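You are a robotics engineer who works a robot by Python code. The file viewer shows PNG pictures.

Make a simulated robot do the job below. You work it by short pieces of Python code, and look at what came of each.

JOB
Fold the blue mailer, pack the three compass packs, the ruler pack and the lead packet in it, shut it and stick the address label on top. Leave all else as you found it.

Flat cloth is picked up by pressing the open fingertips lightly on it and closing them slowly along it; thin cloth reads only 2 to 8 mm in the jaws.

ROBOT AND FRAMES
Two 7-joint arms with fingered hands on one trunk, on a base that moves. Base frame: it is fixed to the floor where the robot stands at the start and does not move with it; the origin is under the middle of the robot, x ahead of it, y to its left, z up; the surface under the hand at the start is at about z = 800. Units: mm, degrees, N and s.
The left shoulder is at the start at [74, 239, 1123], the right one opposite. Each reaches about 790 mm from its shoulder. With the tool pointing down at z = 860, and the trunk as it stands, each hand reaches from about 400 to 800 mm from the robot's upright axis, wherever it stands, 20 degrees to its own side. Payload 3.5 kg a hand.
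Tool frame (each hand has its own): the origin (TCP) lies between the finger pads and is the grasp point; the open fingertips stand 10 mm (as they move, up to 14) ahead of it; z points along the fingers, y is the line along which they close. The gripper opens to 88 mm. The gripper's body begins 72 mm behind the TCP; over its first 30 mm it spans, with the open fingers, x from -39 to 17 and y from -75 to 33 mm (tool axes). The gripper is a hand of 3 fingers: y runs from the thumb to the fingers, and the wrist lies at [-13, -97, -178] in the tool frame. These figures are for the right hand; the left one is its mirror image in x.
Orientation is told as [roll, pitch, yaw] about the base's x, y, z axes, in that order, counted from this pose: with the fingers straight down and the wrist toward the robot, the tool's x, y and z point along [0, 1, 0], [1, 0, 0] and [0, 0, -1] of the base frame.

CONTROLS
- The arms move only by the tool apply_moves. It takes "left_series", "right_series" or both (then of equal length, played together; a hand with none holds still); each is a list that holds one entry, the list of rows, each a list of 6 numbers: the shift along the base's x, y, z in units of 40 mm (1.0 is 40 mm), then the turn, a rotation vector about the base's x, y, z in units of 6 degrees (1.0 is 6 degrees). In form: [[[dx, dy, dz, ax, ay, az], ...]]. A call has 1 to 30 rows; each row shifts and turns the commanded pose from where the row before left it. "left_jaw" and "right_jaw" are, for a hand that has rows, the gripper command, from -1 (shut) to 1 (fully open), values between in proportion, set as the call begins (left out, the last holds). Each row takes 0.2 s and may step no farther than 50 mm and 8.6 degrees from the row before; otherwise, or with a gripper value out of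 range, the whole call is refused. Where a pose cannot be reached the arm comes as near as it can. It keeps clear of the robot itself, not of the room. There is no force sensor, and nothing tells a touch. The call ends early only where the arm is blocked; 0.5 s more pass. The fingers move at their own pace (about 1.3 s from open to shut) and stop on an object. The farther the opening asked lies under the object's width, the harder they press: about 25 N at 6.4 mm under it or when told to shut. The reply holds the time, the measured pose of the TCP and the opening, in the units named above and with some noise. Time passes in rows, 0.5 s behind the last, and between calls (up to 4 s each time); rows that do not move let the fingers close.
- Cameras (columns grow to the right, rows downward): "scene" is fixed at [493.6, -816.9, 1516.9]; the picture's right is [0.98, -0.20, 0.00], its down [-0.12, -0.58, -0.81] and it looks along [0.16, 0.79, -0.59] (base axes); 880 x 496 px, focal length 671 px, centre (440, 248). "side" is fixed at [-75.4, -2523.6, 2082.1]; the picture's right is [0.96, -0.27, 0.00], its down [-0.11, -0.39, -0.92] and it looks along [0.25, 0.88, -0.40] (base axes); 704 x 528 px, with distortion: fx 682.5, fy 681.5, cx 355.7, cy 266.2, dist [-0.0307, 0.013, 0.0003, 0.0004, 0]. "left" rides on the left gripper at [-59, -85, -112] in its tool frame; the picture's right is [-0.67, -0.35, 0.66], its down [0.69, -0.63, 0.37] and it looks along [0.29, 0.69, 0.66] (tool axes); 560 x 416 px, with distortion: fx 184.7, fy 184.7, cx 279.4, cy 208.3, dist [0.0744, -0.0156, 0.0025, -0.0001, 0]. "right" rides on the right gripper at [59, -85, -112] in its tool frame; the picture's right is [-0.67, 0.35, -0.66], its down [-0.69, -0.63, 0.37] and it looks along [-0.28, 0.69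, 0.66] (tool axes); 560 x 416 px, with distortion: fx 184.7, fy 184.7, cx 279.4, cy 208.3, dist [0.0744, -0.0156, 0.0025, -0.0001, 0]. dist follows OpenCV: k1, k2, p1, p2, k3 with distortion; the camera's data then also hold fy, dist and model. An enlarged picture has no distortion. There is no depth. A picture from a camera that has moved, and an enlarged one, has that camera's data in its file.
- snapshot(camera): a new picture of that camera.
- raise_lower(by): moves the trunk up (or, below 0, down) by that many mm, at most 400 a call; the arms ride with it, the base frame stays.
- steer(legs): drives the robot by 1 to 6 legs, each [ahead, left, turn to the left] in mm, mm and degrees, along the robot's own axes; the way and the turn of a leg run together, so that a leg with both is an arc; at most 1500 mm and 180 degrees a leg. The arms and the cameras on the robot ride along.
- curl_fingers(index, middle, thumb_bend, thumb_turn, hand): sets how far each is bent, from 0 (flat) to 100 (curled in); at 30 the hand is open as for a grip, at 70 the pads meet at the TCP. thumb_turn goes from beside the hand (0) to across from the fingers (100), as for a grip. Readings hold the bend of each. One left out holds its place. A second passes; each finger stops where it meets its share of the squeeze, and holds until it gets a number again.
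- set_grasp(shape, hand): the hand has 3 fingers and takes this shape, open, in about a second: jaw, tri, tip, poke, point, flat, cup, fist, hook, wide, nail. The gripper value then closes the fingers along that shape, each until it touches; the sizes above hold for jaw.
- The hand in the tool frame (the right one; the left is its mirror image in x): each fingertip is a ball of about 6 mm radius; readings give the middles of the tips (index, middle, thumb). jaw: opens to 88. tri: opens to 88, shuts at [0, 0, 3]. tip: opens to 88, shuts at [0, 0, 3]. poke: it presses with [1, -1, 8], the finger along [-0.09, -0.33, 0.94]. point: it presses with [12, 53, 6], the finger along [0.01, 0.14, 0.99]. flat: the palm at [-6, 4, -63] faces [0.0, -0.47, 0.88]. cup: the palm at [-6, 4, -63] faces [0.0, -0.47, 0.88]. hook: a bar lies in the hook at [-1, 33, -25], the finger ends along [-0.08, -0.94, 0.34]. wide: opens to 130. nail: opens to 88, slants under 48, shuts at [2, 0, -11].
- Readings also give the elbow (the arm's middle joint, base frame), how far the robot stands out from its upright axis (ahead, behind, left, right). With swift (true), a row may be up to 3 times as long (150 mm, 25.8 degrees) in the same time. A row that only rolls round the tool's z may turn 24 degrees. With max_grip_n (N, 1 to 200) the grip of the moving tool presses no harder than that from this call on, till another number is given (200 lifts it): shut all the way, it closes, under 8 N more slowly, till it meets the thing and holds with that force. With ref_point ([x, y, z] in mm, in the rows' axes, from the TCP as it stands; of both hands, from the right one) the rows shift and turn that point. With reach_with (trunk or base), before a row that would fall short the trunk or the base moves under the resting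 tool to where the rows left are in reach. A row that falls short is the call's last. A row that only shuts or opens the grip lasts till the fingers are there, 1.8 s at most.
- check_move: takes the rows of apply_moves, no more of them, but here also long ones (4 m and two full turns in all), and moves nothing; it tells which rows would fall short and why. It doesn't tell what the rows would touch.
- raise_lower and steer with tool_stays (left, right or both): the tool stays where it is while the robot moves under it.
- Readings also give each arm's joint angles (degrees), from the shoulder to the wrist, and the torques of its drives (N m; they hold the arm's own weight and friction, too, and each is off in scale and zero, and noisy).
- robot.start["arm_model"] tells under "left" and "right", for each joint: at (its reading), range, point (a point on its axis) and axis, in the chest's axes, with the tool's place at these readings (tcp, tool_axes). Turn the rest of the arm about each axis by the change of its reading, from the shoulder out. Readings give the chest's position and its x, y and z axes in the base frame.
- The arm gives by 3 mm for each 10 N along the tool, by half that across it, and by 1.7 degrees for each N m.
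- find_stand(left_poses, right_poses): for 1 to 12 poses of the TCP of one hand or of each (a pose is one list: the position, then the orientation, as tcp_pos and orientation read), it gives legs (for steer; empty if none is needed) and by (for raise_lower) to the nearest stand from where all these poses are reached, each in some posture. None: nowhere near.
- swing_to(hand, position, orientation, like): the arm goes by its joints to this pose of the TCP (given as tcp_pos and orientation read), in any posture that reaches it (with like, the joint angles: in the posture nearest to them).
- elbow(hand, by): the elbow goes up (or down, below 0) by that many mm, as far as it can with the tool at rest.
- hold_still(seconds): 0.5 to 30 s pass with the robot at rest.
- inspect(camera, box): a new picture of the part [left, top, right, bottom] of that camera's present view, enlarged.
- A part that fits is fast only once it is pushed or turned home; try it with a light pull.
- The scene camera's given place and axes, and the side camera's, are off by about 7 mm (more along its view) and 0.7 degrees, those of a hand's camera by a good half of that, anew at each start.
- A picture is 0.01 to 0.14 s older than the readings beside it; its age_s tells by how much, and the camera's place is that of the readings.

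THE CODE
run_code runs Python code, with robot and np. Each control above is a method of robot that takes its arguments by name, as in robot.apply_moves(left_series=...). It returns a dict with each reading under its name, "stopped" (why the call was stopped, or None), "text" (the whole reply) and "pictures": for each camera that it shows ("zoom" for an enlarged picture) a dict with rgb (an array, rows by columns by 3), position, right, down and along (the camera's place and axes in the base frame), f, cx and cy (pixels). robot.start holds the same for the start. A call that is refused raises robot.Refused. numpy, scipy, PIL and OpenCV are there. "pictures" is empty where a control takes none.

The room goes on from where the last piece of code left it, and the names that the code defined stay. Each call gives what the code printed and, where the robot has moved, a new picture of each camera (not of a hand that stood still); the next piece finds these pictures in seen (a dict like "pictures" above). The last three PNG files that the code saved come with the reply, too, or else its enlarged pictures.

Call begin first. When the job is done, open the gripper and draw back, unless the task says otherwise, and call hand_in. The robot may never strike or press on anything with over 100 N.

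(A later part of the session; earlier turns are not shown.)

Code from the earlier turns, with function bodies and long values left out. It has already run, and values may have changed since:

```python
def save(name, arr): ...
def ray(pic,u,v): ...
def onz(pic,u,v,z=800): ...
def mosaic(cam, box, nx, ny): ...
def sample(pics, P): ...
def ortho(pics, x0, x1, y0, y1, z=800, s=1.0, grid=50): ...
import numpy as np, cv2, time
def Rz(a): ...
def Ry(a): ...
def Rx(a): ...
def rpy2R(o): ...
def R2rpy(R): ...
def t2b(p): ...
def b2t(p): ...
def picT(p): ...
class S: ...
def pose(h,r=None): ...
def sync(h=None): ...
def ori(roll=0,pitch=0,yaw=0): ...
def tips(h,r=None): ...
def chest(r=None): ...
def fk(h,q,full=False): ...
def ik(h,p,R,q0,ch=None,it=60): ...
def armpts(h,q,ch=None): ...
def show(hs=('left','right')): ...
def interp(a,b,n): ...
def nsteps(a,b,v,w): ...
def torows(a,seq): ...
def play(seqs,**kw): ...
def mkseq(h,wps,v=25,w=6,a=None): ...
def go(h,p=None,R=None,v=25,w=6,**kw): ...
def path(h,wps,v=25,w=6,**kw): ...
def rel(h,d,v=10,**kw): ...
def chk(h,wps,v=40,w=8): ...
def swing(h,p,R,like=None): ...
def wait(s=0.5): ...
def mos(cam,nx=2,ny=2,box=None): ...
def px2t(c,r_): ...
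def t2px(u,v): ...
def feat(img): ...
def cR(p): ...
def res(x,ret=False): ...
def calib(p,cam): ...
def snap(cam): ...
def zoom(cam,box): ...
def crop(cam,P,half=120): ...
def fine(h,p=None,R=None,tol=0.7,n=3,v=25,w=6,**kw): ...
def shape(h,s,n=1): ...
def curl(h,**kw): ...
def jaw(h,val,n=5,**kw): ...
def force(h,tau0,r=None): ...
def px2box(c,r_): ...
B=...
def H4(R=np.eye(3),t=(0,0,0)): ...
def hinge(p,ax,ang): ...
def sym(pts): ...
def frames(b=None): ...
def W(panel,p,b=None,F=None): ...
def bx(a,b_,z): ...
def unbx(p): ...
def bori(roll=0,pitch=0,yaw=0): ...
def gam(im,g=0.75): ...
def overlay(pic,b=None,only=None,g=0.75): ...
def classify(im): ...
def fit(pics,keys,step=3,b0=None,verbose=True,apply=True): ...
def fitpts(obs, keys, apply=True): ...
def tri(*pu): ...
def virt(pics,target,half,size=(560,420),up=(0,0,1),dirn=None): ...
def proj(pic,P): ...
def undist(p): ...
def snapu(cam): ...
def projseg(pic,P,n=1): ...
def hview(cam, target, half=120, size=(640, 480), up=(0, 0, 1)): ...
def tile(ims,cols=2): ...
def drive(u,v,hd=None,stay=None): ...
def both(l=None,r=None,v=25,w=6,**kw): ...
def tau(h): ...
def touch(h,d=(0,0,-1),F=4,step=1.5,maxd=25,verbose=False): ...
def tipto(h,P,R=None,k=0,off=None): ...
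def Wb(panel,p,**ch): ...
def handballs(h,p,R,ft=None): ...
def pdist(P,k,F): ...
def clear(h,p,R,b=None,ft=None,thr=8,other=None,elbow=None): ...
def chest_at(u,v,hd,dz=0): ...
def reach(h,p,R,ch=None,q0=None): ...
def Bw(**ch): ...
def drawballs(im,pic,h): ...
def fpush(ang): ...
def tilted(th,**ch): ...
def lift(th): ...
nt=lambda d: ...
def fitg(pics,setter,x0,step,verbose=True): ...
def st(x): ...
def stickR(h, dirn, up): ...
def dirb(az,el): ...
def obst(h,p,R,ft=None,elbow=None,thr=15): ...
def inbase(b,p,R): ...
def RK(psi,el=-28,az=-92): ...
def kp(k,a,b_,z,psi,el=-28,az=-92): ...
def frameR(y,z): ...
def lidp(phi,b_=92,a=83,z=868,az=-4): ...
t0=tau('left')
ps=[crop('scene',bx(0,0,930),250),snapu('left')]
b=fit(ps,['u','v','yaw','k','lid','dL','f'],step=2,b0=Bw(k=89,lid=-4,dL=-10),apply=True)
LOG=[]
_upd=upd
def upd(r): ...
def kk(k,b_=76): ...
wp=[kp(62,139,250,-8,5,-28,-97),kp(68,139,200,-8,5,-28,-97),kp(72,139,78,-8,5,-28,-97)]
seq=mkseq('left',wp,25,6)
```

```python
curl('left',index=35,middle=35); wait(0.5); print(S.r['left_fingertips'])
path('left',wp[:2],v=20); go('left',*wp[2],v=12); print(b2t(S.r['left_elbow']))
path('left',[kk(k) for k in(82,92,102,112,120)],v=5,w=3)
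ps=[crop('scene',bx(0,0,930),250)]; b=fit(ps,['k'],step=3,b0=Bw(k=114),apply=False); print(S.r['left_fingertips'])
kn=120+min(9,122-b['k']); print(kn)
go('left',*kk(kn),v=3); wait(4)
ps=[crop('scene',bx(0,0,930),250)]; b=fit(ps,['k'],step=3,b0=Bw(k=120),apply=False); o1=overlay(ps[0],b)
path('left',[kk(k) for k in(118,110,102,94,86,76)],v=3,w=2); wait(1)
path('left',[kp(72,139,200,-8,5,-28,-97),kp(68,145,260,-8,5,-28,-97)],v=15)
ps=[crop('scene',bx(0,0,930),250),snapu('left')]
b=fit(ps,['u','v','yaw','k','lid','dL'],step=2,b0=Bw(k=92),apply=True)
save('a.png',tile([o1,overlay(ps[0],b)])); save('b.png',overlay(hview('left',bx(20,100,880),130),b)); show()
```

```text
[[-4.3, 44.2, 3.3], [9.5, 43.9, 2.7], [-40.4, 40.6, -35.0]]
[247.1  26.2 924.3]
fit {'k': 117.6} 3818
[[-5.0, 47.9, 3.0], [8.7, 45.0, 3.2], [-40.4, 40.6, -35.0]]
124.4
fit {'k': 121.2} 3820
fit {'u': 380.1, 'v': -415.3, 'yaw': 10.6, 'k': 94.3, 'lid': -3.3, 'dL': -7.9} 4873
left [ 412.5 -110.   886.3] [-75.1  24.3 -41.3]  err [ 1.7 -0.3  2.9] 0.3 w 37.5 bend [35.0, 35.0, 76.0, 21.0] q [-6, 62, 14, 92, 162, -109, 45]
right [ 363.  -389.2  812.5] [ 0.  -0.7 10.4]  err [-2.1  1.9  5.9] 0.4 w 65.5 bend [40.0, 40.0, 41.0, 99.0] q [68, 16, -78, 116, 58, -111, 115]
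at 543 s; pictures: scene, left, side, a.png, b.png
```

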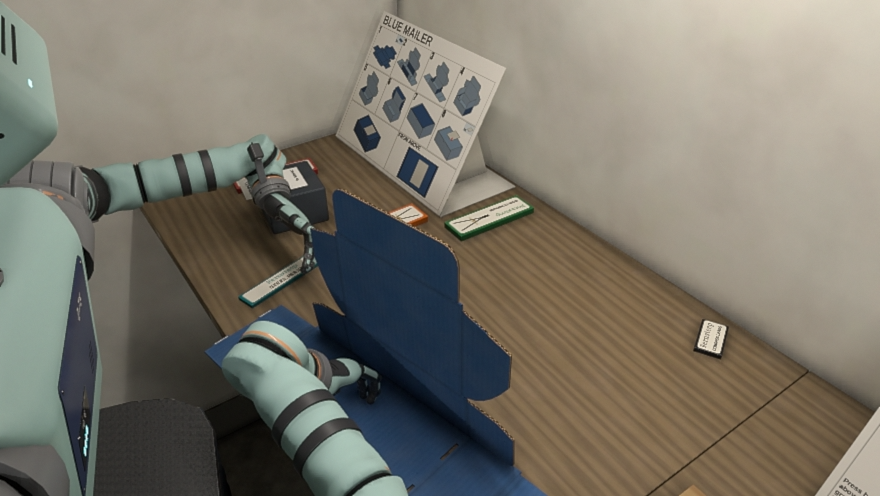

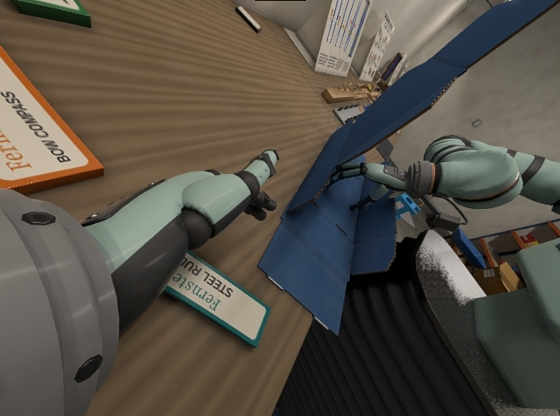

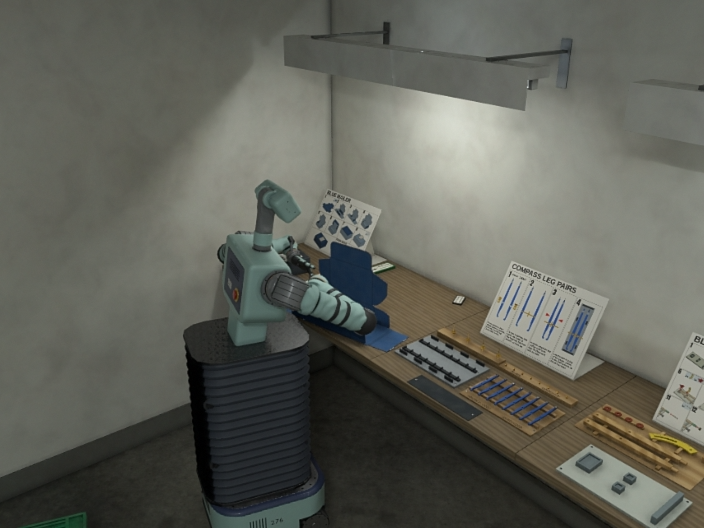

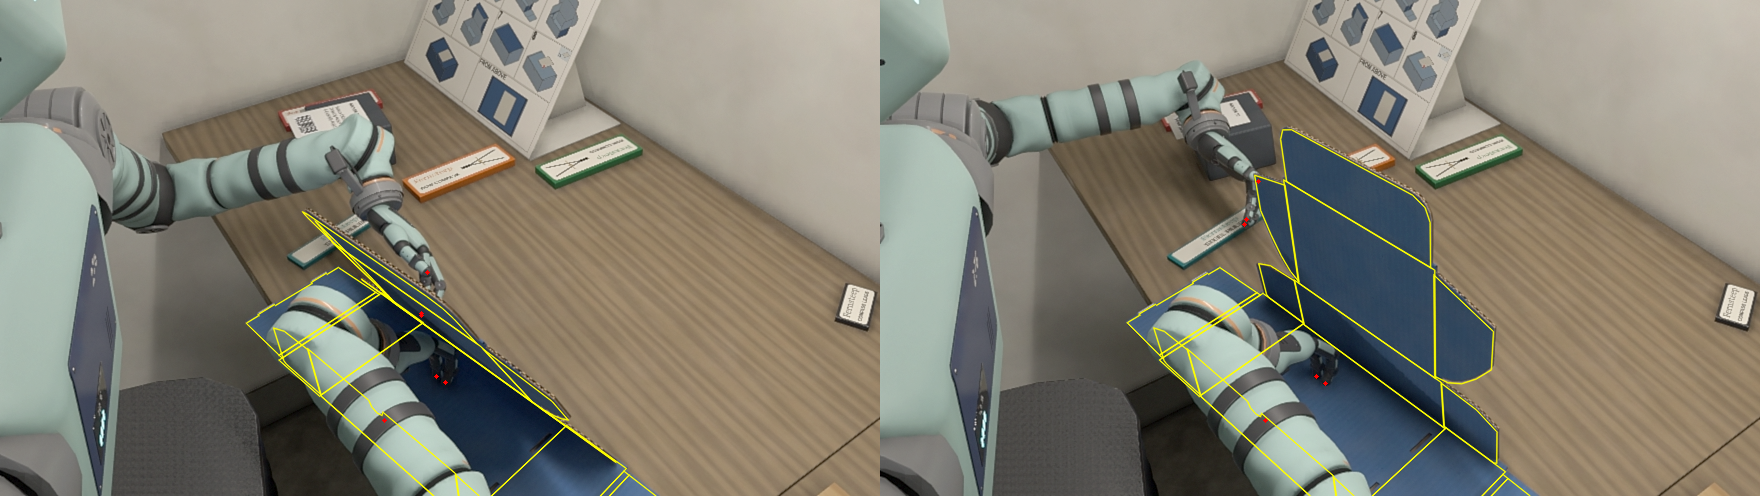

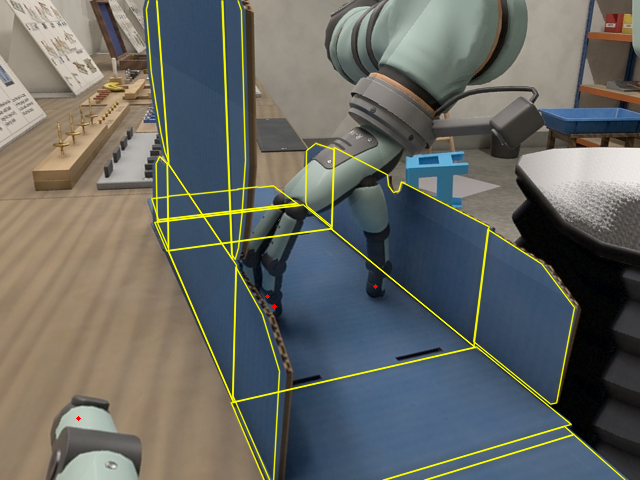

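```python
def earp(ang,rho=54,h=32,el=-23,az=-92,psi=0):
    return tipto('left',Wb('eBL',[76.3+h,114+rho,-7.8],eBL=ang),RK(psi,el,az),off=[2,44.3,3])
for ang in(-18,0,15,30,45,60,75,90,105,118):
    pr=earp(ang); print(ang,reach('left',*pr)[:2],clear('left',*pr,Bw(eBL=max(ang,0)),thr=8,other=pose('right')+(None,)),obst('left',*pr,elbow=reach('left',*pr)[2]))
```

```text
-18 ([0, 47, 9, 99, 144, -96, 42], 0.0) {} {}
0 ([-3, 47, 10, 102, 143, -96, 42], 0.0) {'idxT-eBL': 1, 'midT-eBL': 0} {}
15 ([-6, 46, 11, 105, 142, -95, 42], 0.0) {'idxT-eBL': 0, 'midT-eBL': 1} {}
30 ([-8, 45, 11, 108, 141, -94, 42], 0.0) {'idxT-eBL': -1, 'midT-eBL': 2} {}
45 ([-9, 44, 11, 111, 139, -92, 43], 0.1) {'idx-eBL': 8, 'idxT-eBL': -2, 'midT-eBL': 2} {}
60 ([-10, 42, 10, 113, 137, -91, 43], 0.3) {'idx-eBL': 6, 'idxT-eBL': -3, 'midT-eBL': 3} {}
75 ([-10, 41, 8, 115, 134, -89, 44], 0.0) {'idx-eBL': 3, 'idxT-eBL': -3, 'mid-eBL': 7, 'midT-eBL': 3} {}
90 ([-9, 40, 7, 116, 131, -88, 45], 0.0) {'idx-eBL': 0, 'idxT-eBL': -3, 'mid-eBL': 3, 'midT-eBL': 3} {}
105 ([-7, 40, 5, 117, 129, -86, 47], 0.0) {'idx-eBL': -3, 'idxT-eBL': -3, 'mid-eBL': -1, 'midT-eBL': 3, 'thbT-eBL': 1} {}
118 ([-5, 39, 3, 117, 127, -85, 48], 0.0) {'mid-k': 6, 'idx-eBL': -6, 'idxT-eBL': -3, 'mid-eBL': -4, 'midT-eBL': 3, 'thb-eBL': 5, 'thbT-eBL': -3} {}
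at 543 s; pictures: none, as the robot has not moved
```

```python
def ep(ang): return earp(ang,az=-92+np.clip(ang-20,0,100)*0.42)
bad=0
for ang in(0,30,60,75,90,105,118):
    pr=ep(ang); c=nt(clear('left',*pr,Bw(eBL=max(ang,0)),thr=6,other=pose('right')+(None,))); print(ang,reach('left',*pr)[:2],c); bad+=any(v<0 for v in c.values())
if not bad:
    p,R=earp(-20); go('left',p+Rz(B['yaw'])@[0,50,5],R,v=15); fine('left',p,R,v=12); t0=tau('left')
    for ang in(0,15,30,45,60,75,90):
        go('left',*ep(ang),v=6,w=3); print(ang,force('left',t0))
    save('b.png',tile([overlay(hview('left',bx(40,110,850),90),Bw(eBL=90)),overlay(hview('right',bx(40,110,850),70),Bw(eBL=90))]))
```

```text
0 ([-3, 47, 10, 102, 143, -96, 42], 0.0) {}
30 ([-11, 43, 13, 111, 137, -90, 43], 0.1) {}
60 ([-20, 33, 14, 124, 121, -77, 46], 0.1) {}
75 ([-23, 29, 13, 129, 112, -71, 49], 0.0) {}
90 ([-26, 24, 10, 134, 101, -65, 53], 0.0) {'idx-eBL': 5}
105 ([-27, 18, 6, 137, 89, -61, 57], 0.2) {'idx-eBL': 3}
118 ([-28, 13, 3, 139, 77, -58, 62], 0.0) {'idx-eBL': 2}
0 [0.8 0.2 0.2]
15 [1.6 0.5 0.1]
30 [1.2 4.5 2.2]
45 [4.  4.  1.7]
60 [1.7 6.6 2.3]
75 [0.4 7.1 1.4]
90 [0.8 7.1 0.9]
at 557 s; pictures: scene, left, side, b.png
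```

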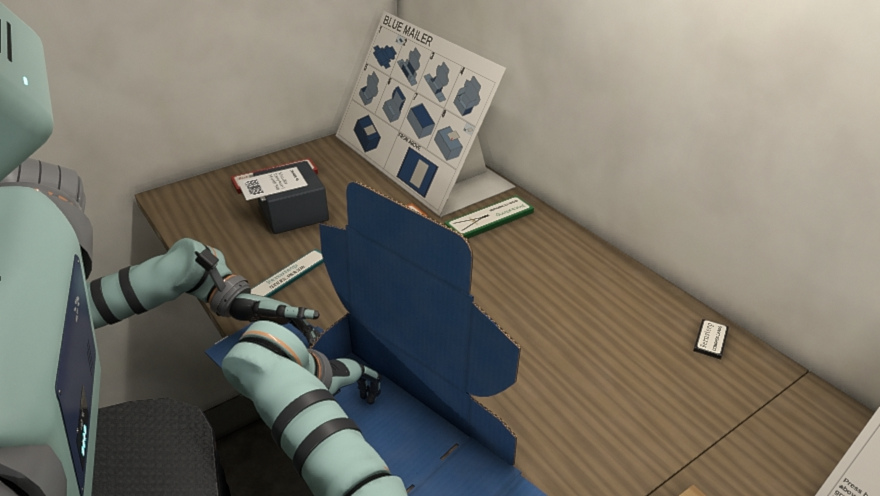

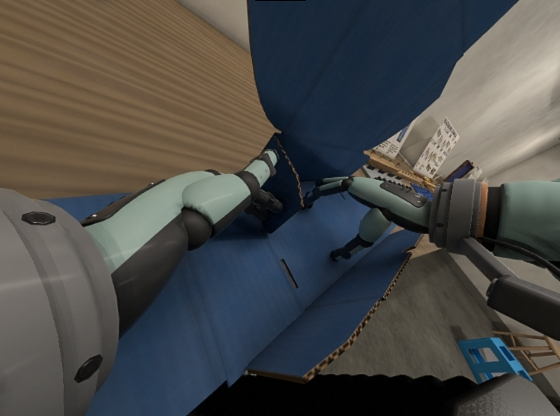

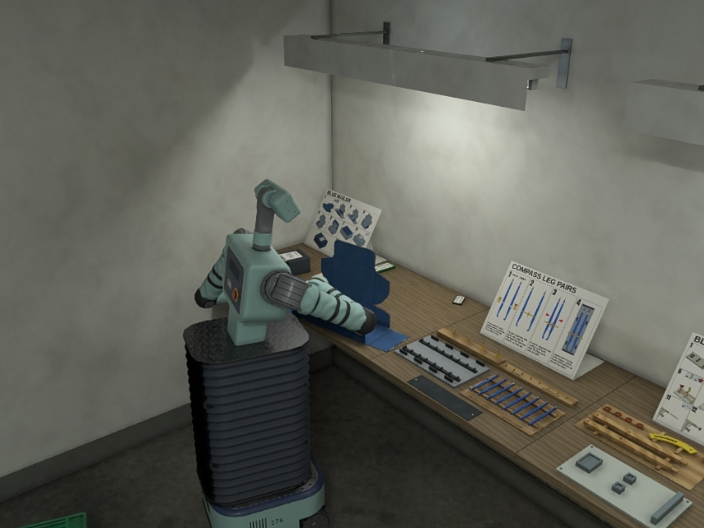

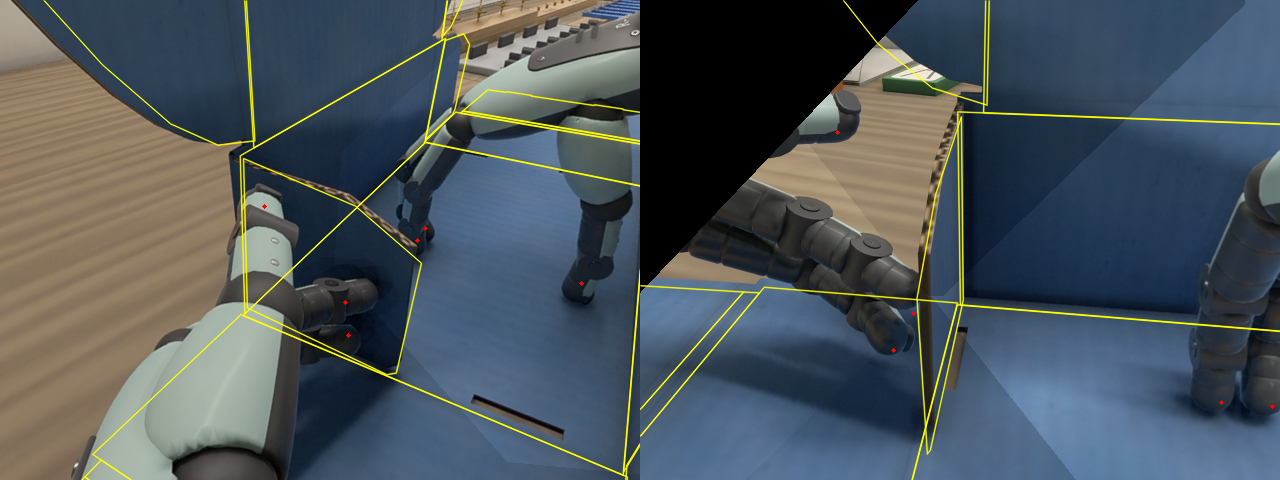

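```python
for ang in(100,108,115):
    go('left',*ep(ang),v=5,w=3); print(ang,force('left',t0))
wait(1)
o1=overlay(hview('right',bx(40,110,850),70),Bw(eBL=114,k=90))
path('left',[ep(a) for a in(105,95,85,70)],v=5,w=3)
p,R=ep(70); go('left',p+Rz(B['yaw'])@[-10,60,20],R,v=15)
B.update(eBL=87,k=90)
pR=hview('right',bx(40,110,850),70); pS=crop('scene',bx(60,60,900),120)
save('b.png',tile([o1,overlay(pR)])); save('a.png',overlay(pS))
```

```text
100 [0.2 6.3 0.5]
108 [-1.4  8.4  1. ]
115 [ 0.4  6.7 -0. ]
at 566 s; pictures: scene, left, side, b.png, a.png
```

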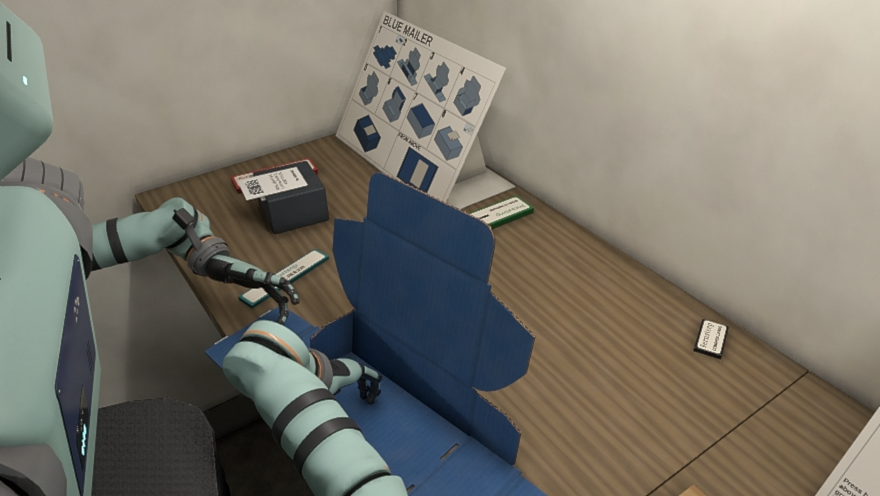

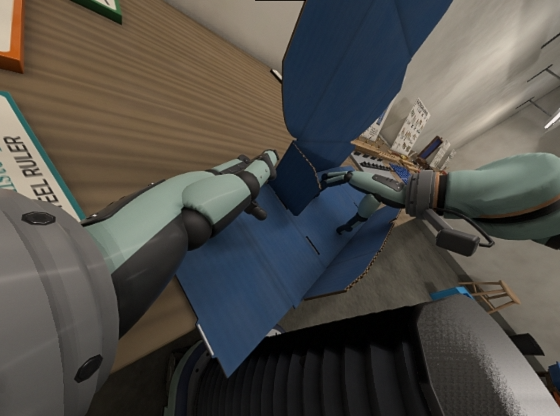

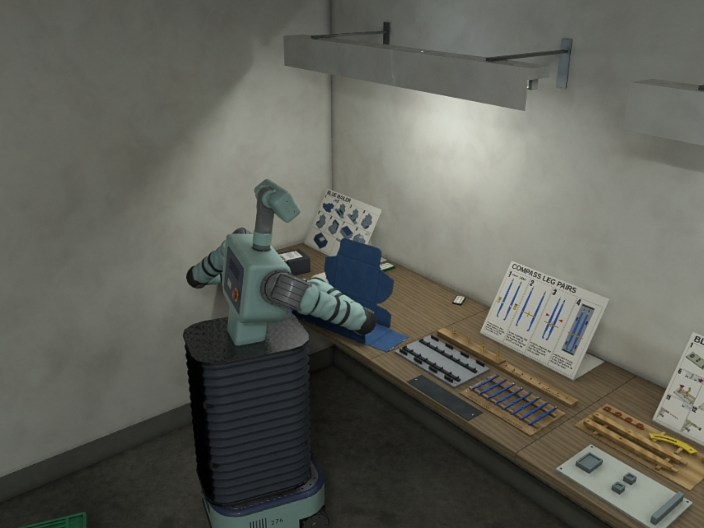

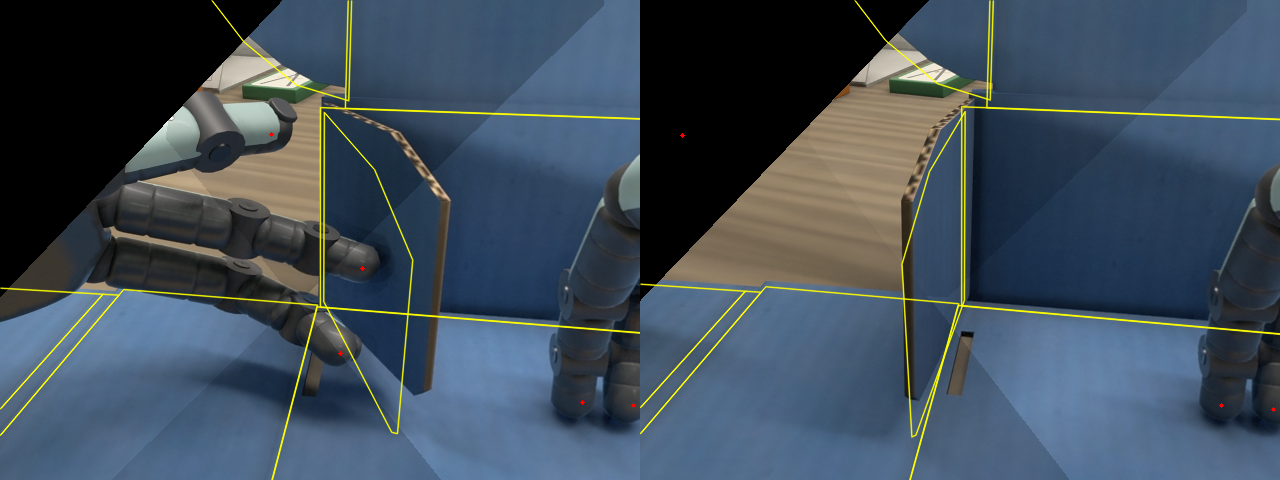

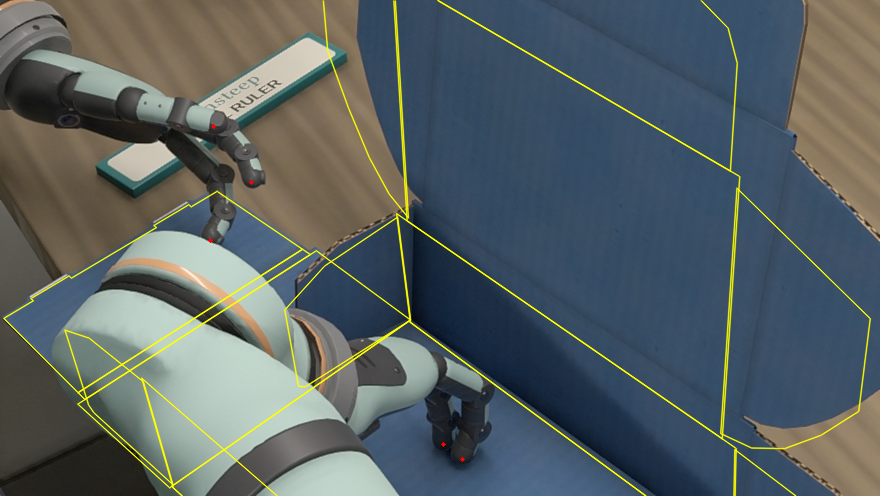

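```python
for i in range(2):
    ps=[crop('scene',bx(60,0,980),170)]
    b=fit(ps,['k','lid'],step=2,b0=Bw(k=84),apply=True)
    if i==0: wait(20)
save('a.png',overlay(ps[0]))
```

```text
fit {'k': 80.9, 'lid': -2.1} 3976
fit {'k': 80.8, 'lid': -2.1} 3962
at 586 s; pictures: scene, side, a.png
```

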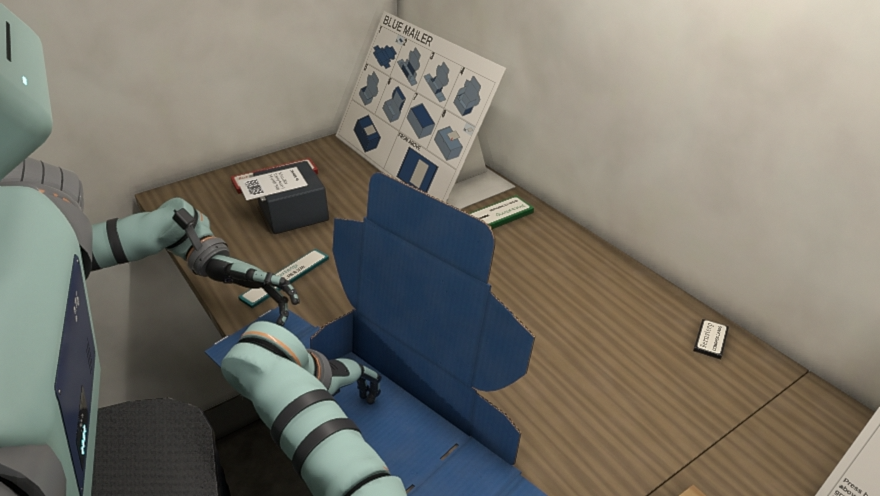

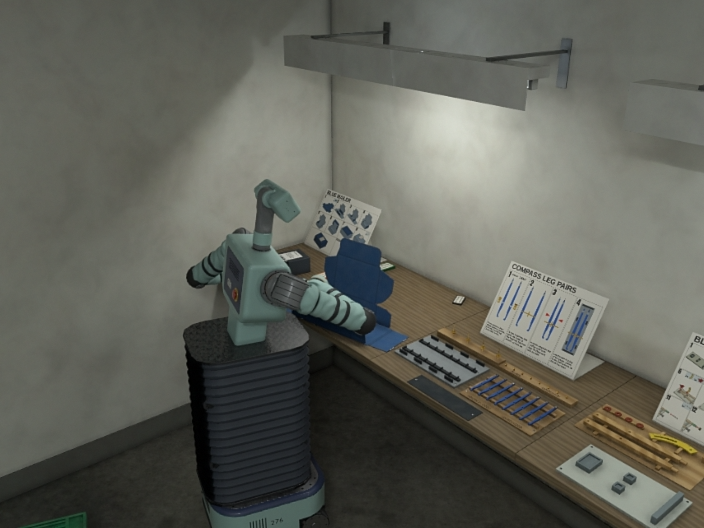

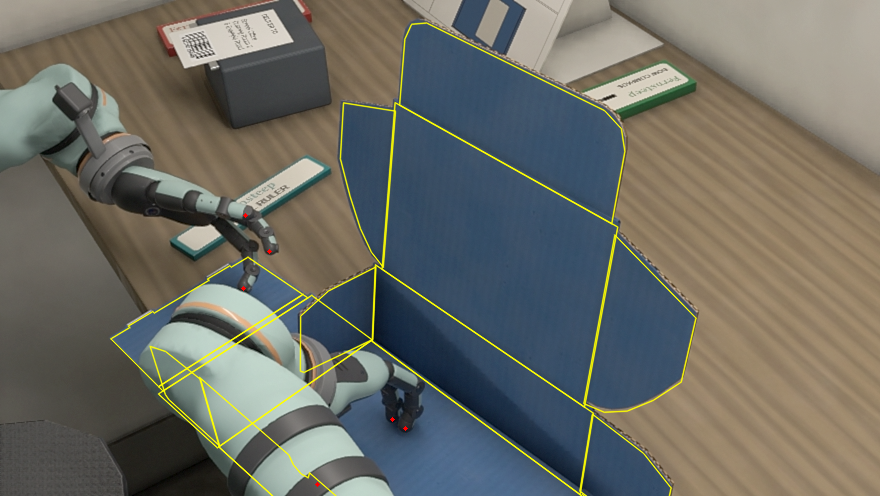

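```python
def upb(h,d,**kw): return go(h,S.cmd[h][0]+Rz(B['yaw'])@np.array(d,float),None,**kw)
upb('left',[0,20,90],v=20)
upb('right',[0,0,15],v=8); upb('right',[5,0,95],v=15)
drive(-95,-480,3)
shape('right','jaw',0); jaw('right',0.55,5)
def look(keys=('u','v','yaw','k','f'),cams=('left','right'),step=2,**kw):
    ps=[crop('scene',bx(0,0,920),250)]+[snapu(c) for c in cams]
    fit(ps,list(keys),step=step,b0=Bw(**kw)); return ps
def hold(h,a,b_,yaw=0,F=16,z0=930,pitch=-1):
    go(h,bx(a,b_,z0),bori(0,pitch,yaw),v=25); go(h,bx(a,b_,835),None,v=15); fine(h,bx(a,b_,819),v=10); return touch(h,F=F)
hold('right',-8,-45)
def fe(ang,h='left'):
    s=1 if h=='left' else -1; n='eF'+h[0].upper()
    off=np.mean(np.array(S.r[h+'_fingertips'])[:2],0)
    return tipto(h,Wb(n,[-76.3-42,s*(114+54),-7.8],**{n:ang}),bori(0,-14,-s*(25+np.clip(ang,0,120)*0.55)),off=off)
curl('left',index=35,middle=35); print(S.r['left_fingertips'])
for ang in(-15,0,30,60,90,105,118):
    pr=fe(ang); q,e,el=reach('left',*pr); print(ang,q,e,clear('left',*pr,Bw(eFL=max(ang,0)),thr=8,other=pose('right')+(None,)))
show()
```

```text
robot [ -76.6 -493.3] 2.4
touch right went 16.5 at [ 381.3 -460.8  812.5] F [ 0.9 -0.7 18.3]
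[[-5.4, 45.0, 4.3], [9.2, 45.1, 2.8], [-40.4, 40.6, -35.0]]
-15 [-24, 31, 0, 142, 53, -58, 13] 53.6 {'mid-eFL': 5}
0 [-20, 33, 0, 142, 52, -62, 19] 46.2 {'idx-eFL': 2, 'idxT-eFL': 3, 'mid-eFL': -9, 'midT-eFL': -3}
30 [-13, 49, 0, 142, 64, -63, 18] 3.3 {'idx-eFL': 1, 'idxT-eFL': 2, 'mid-eFL': -7, 'midT-eFL': -1}
60 [-1, 36, 7, 131, 90, -84, -3] 0.0 {'idx-eFL': -1, 'idxT-eFL': 0, 'mid-eFL': -5, 'midT-eFL': 1}
90 [10, 37, 4, 120, 104, -94, -14] 0.0 {'thbT-f': 6, 'idx-eFL': -3, 'idxT-eFL': -2, 'mid-eFL': -3, 'midT-eFL': 2, 'thbT-eFL': 3}
105 [15, 36, 1, 115, 111, -99, -17] 0.0 {'thbT-f': 4, 'idx-eFL': -4, 'idxT-eFL': -3, 'mid-eFL': -2, 'midT-eFL': 3, 'thbT-eFL': -2}
118 [19, 36, -1, 111, 115, -104, -20] 0.1 {'thb-f': 7, 'thbT-f': 2, 'idx-eFL': -4, 'idxT-eFL': -3, 'mid-eFL': -1, 'midT-eFL': 4, 'thb-eFL': 5, 'thbT-eFL': -4}
left [ 159.  -198.1  957.4] [-74.6  17.3   0.6]  err [-0.4 -0.8  0.4] 0.1 w 37.7 bend [35.0, 35.0, 76.0, 21.0] q [-37, 44, 38, 136, 141, -74, 51]
right [ 380.9 -461.2  812.5] [-0.2 -1.  10.8]  err [0.7 1.2 8.5] 0.3 w 68.5 bend [39.0, 38.0, 39.0, 99.0] q [63, 27, -68, 110, 57, -108, 113]
at 606 s; pictures: scene, right, left, side
```

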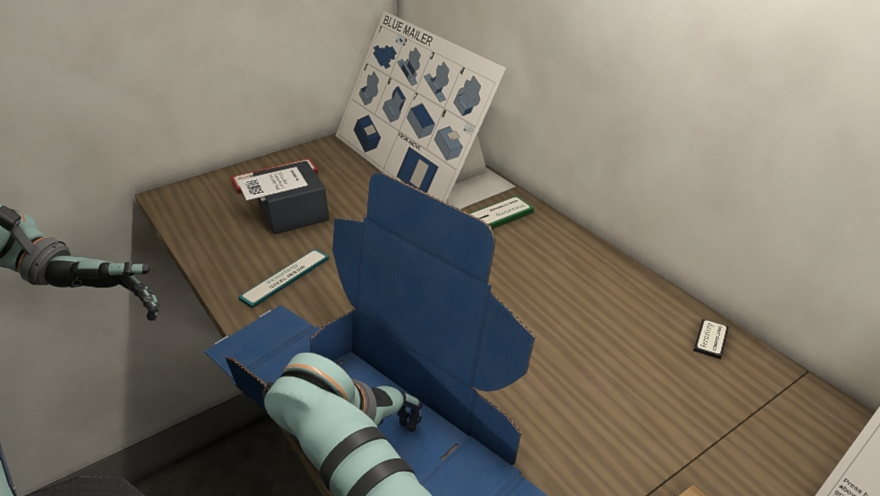

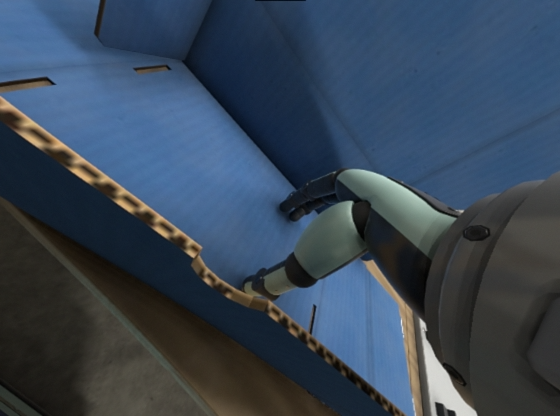

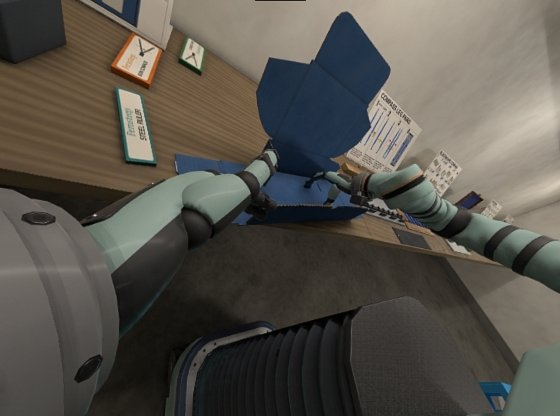

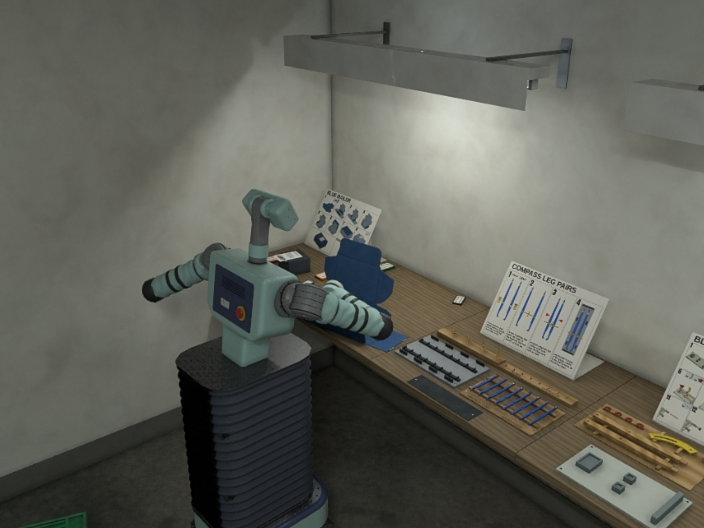

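```python
def fe(ang,h='left'):
    s=1 if h=='left' else -1; n='eF'+h[0].upper(); t=np.clip(ang,0,118)/118
    off=np.mean(np.array(S.r[h+'_fingertips'])[:2],0)
    return tipto(h,Wb(n,[-76.3-47,s*(114+54),-9+3*t],**{n:ang}),Rz(B['yaw'])@Ry(-25+40*t)@ori(0,-32,-s*(65+30*t)),off=off)
for ang in(-15,0,30,60,90,105,118):
    pr=fe(ang); q,e,el=reach('left',*pr); print(ang,q,e,el,clear('left',*pr,Bw(eFL=max(ang,0)),thr=8,other=pose('right')+(None,)),obst('left',*pr,elbow=el))
p,R=fe(-18); seq=mkseq('left',[(p+[-20,20,60],R),(p,R)]); print([c for c in [clear('left',*w,thr=5,other=pose('right')+(None,)) for w in seq] if c]); print(chk('left',[(p+[-20,20,60],R),(p,R),fe(30),fe(60),fe(90),fe(118)]))
```

```text
-15 [-15, 0, 28, 126, 120, -97, -66] 0.0 [-134.5 -239.4  837. ] {} {}
0 [-13, 2, 29, 124, 120, -96, -66] 0.0 [-122.9 -229.9  833.7] {'idxT-eFL': 7, 'mid-eFL': 0, 'midT-eFL': -4} {}
30 [-4, 14, 25, 118, 120, -100, -50] 0.0 [ -76.4 -167.   834.1] {'idxT-eFL': 5, 'mid-eFL': -2, 'midT-eFL': -4} {}
60 [5, 23, 18, 110, 124, -103, -38] 0.0 [ -22.9 -124.6  846. ] {'idx-eFL': 5, 'idxT-eFL': 2, 'mid-eFL': -3, 'midT-eFL': -2} {}
90 [14, 28, 10, 101, 130, -107, -29] 0.0 [  26.5 -106.   860.5] {'idx-eFL': 2, 'idxT-eFL': -2, 'mid-eFL': -1, 'midT-eFL': 0} {}
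105 [18, 29, 6, 97, 133, -109, -26] 0.2 [  47.  -103.8  866.5] {'idx-eFL': 0, 'idxT-eFL': -3, 'mid-eFL': 1, 'midT-eFL': 1} {}
118 [21, 30, 2, 93, 137, -111, -23] 0.1 [  61.6 -104.7  870.4] {'idx-eFL': -1, 'idxT-eFL': -5, 'mid-eFL': 3, 'midT-eFL': 2} {}
[]
every row is in reach
left fingertips at the last pose, as now bent (base frame): [[434.0, -167.0, 851.0], [446.0, -160.0, 848.0], [399.0, -158.0, 890.0]]
at 606 s; pictures: scene, side
```

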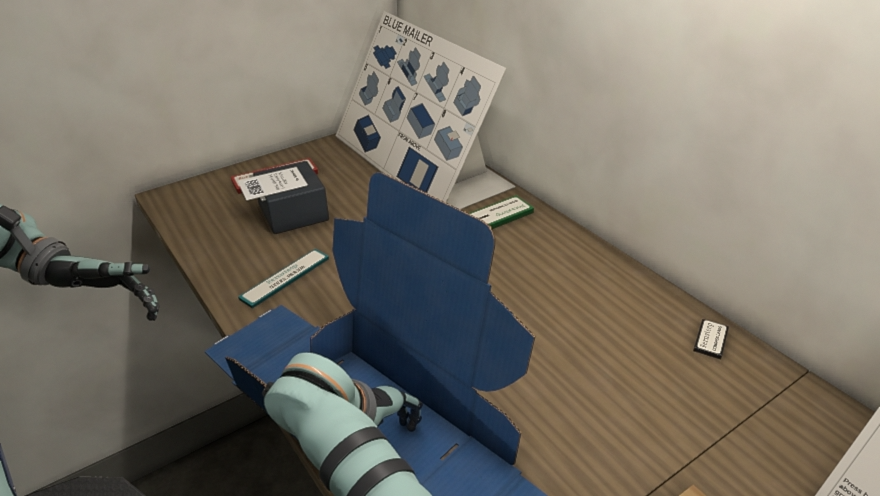

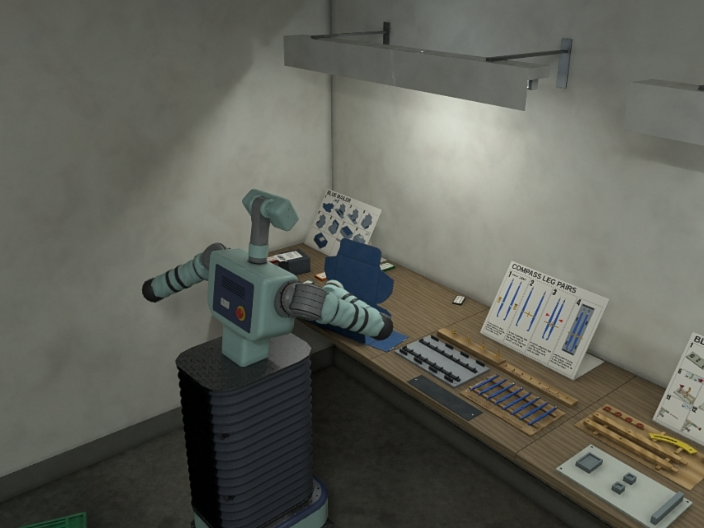

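```python
path('left',[(p+[-20,20,60],R)],v=25); fine('left',p,R,v=12)
path('left',[fe(a) for a in(0,15,30,45,60,75,90,102,112)],v=6,w=3); wait(0.5)
o1=overlay(hview('right',bx(-40,110,850),90),Bw(eFL=117))
path('left',[fe(a) for a in(100,88,75,62)],v=5,w=3)
upb('left',[-10,60,50],v=15)
B.update(eFL=86)
save('b.png',tile([o1,overlay(hview('right',bx(-10,110,850),90)),overlay(hview('left',bx(0,110,850),110)),overlay(crop('scene',bx(-10,110,850),110))])); show()
```

```text
left [ 284.4 -183.6  873.1] [  4.8 -32.4 -72.6]  err [-0.6 -1.2 -3.5] 0.2 w 37.9 bend [33.0, 35.0, 76.0, 21.0] q [-3, 46, 17, 112, 139, -88, -45]
right [ 381.1 -460.9  812.3] [-0.1 -0.8 10.6]  err [0.8 1.4 8.3] 0.2 w 65.6 bend [40.0, 41.0, 40.0, 99.0] q [63, 27, -68, 110, 57, -109, 114]
at 626 s; pictures: scene, right, left, side, b.png
```

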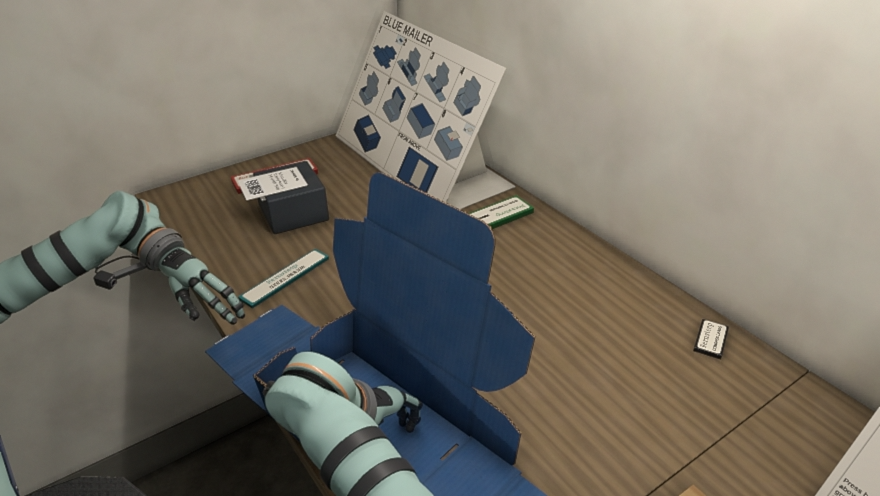

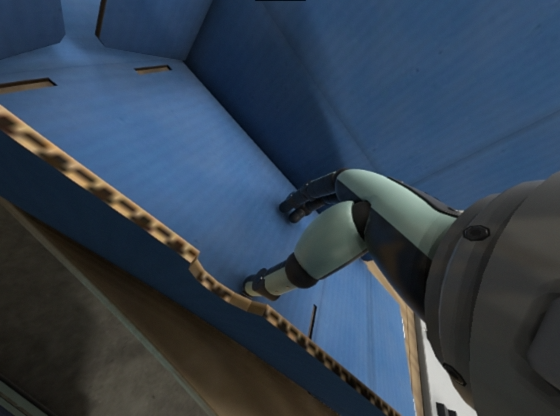

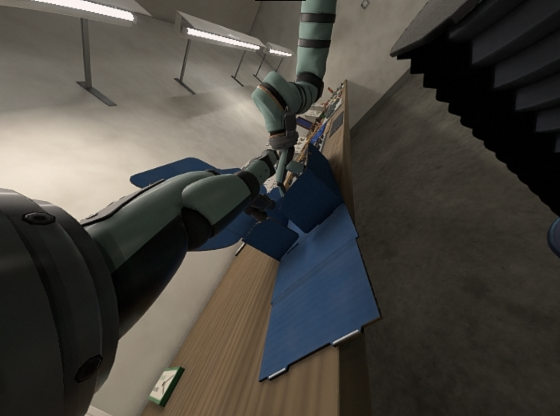

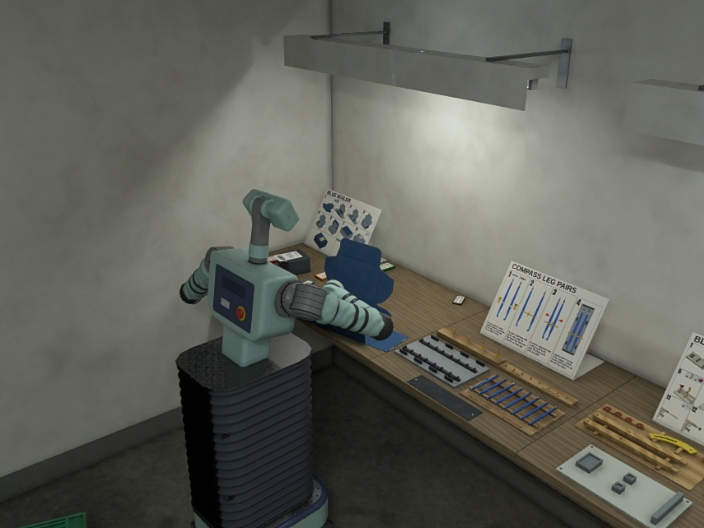

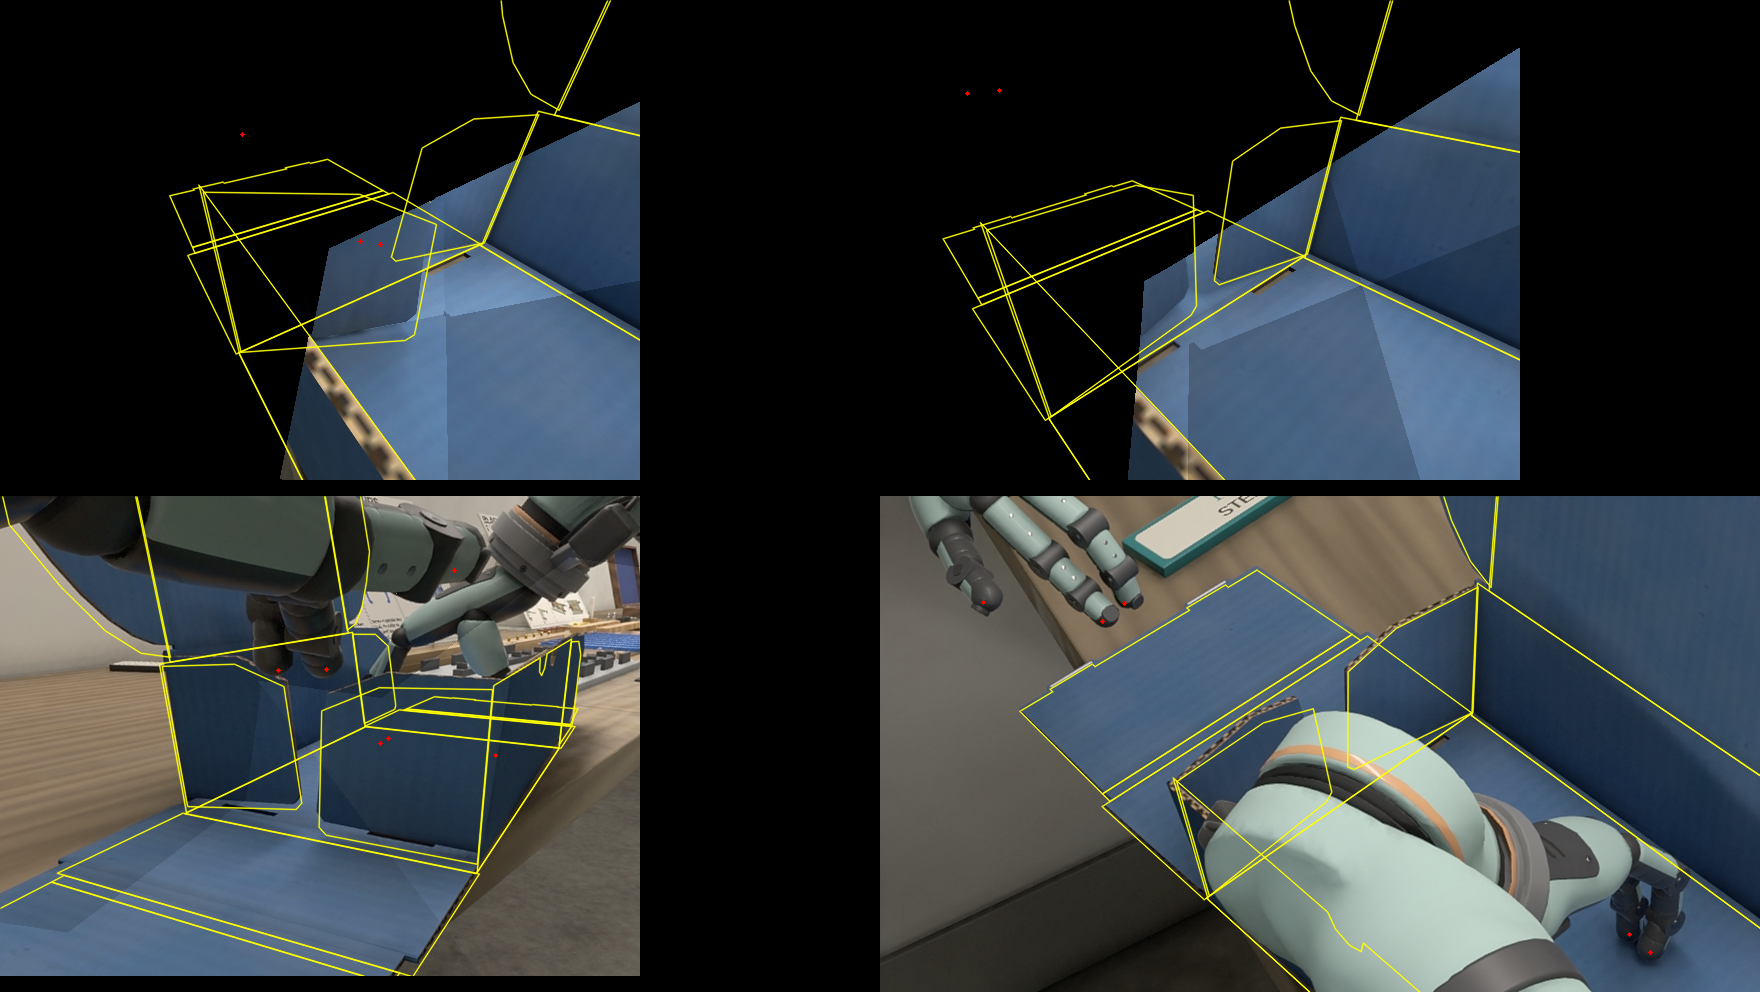

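```python
B.update(f=83,eFL=84)
upb('right',[0,0,15],v=8); upb('right',[5,0,105],v=15)
go('right',bx(-40,-290,960),bori(0,-20,45),v=25)
shape('right','hook',0); upb('left',[0,0,70],v=20); shape('left','jaw',1); jaw('left',0.55,5); curl('right',index=35,middle=35)
go('left',bx(-30,120,960),bori(0,-1,-20),v=25)
ps=look(('u','v','yaw','k','f','lid'))
hold('left',-8,35)
curl('right',index=35,middle=35); print(S.r['right_fingertips'])
def RKh(h,psi,el,az):
    s=1 if h=='left' else -1
    return stickR(h,dirb(s*az,el),Rz(B['yaw'])@np.array([np.sin(np.radians(psi)),0,np.cos(np.radians(psi))]))
def be(ang,h='right',hh=32):
    s=1 if h=='left' else -1; n='eB'+h[0].upper()
    return tipto(h,Wb(n,[76.3+hh,s*(114+54),-7.8],**{n:ang}),RKh(h,0,-23,-92+np.clip(ang-20,0,100)*0.42),off=[2*s,44.3,3])
for ang in(-20,0,30,60,90,115):
    pr=be(ang); q,e,el=reach('right',*pr,q0=[30,45,0,80,140,-100,40]); print(ang,q,e,el,nt(clear('right',*pr,Bw(eBR=max(ang,0)),thr=8,other=pose('left')+(None,))),obst('right',*pr,elbow=el))
save('a.png',overlay(ps[0])); show()
```

```text
fit {'u': 381.5, 'v': -414.7, 'yaw': 10.8, 'k': 81.0, 'f': 84.3, 'lid': -1.8} 6213
touch left went 25.5 at [ 336.  -328.3  916.6] F [-0.4  0.8  1.6]
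[[4.9, 44.3, 3.7], [-9.1, 44.3, 3.5], [42.1, 40.7, -35.4]]
-20 [69, 20, -9, 20, 137, -134, 35] 40.0 [ 291.  -750.2 1005.7] {} {'ring-tray': 1, 'wrist-tray': -5, 'arm-tray': 2}
0 [69, 21, -12, 20, 141, -135, 35] 26.9 [ 290.  -754.9 1004.3] {'idx-eBR': 8} {'ring-tray': -1, 'wrist-tray': -2, 'arm-tray': 5}
30 [63, 26, -24, 32, 150, -125, 35] 0.0 [ 273.3 -783.9  980.5] {'idx-eBR': 8} {'ring-tray': 1, 'wrist-tray': 2, 'arm-tray': 9}
60 [43, 31, -18, 69, 136, -102, 45] 0.1 [ 203.7 -839.5  917. ] {'idx-eBR': 7} {'ring-tray': 6, 'wrist-tray': 5, 'arm-tray': 12}
90 [32, 29, -15, 89, 119, -84, 52] 0.1 [ 152.9 -848.3  882.5] {'idx-eBR': 5} {'wrist-tray': 7, 'arm-tray': 9}
115 [26, 26, -16, 100, 102, -72, 61] 0.0 [ 123.5 -838.7  862.4] {'idx-eBR': 3, 'mid-eBR': 6} {'wrist-tray': 10}
left [ 334.5 -327.1  916.1] [-0.9 -1.2 -1.4]  err [-115.5  201.   462.5] 12.3 w 66.8 bend [39.0, 39.0, 40.0, 99.0] q [-68, 147, 71, 134, 68, -73, 124]
right [ 395.3 -705.6  956.8] [  0.1 -19.8  55.7]  err [ 1.2  2.1 -3.2] 0.3 w 37.8 bend [35.0, 35.0, 76.0, 21.0] q [28, 85, -19, 123, 112, -41, -9]
at 657 s; pictures: scene, right, left, side, a.png
```

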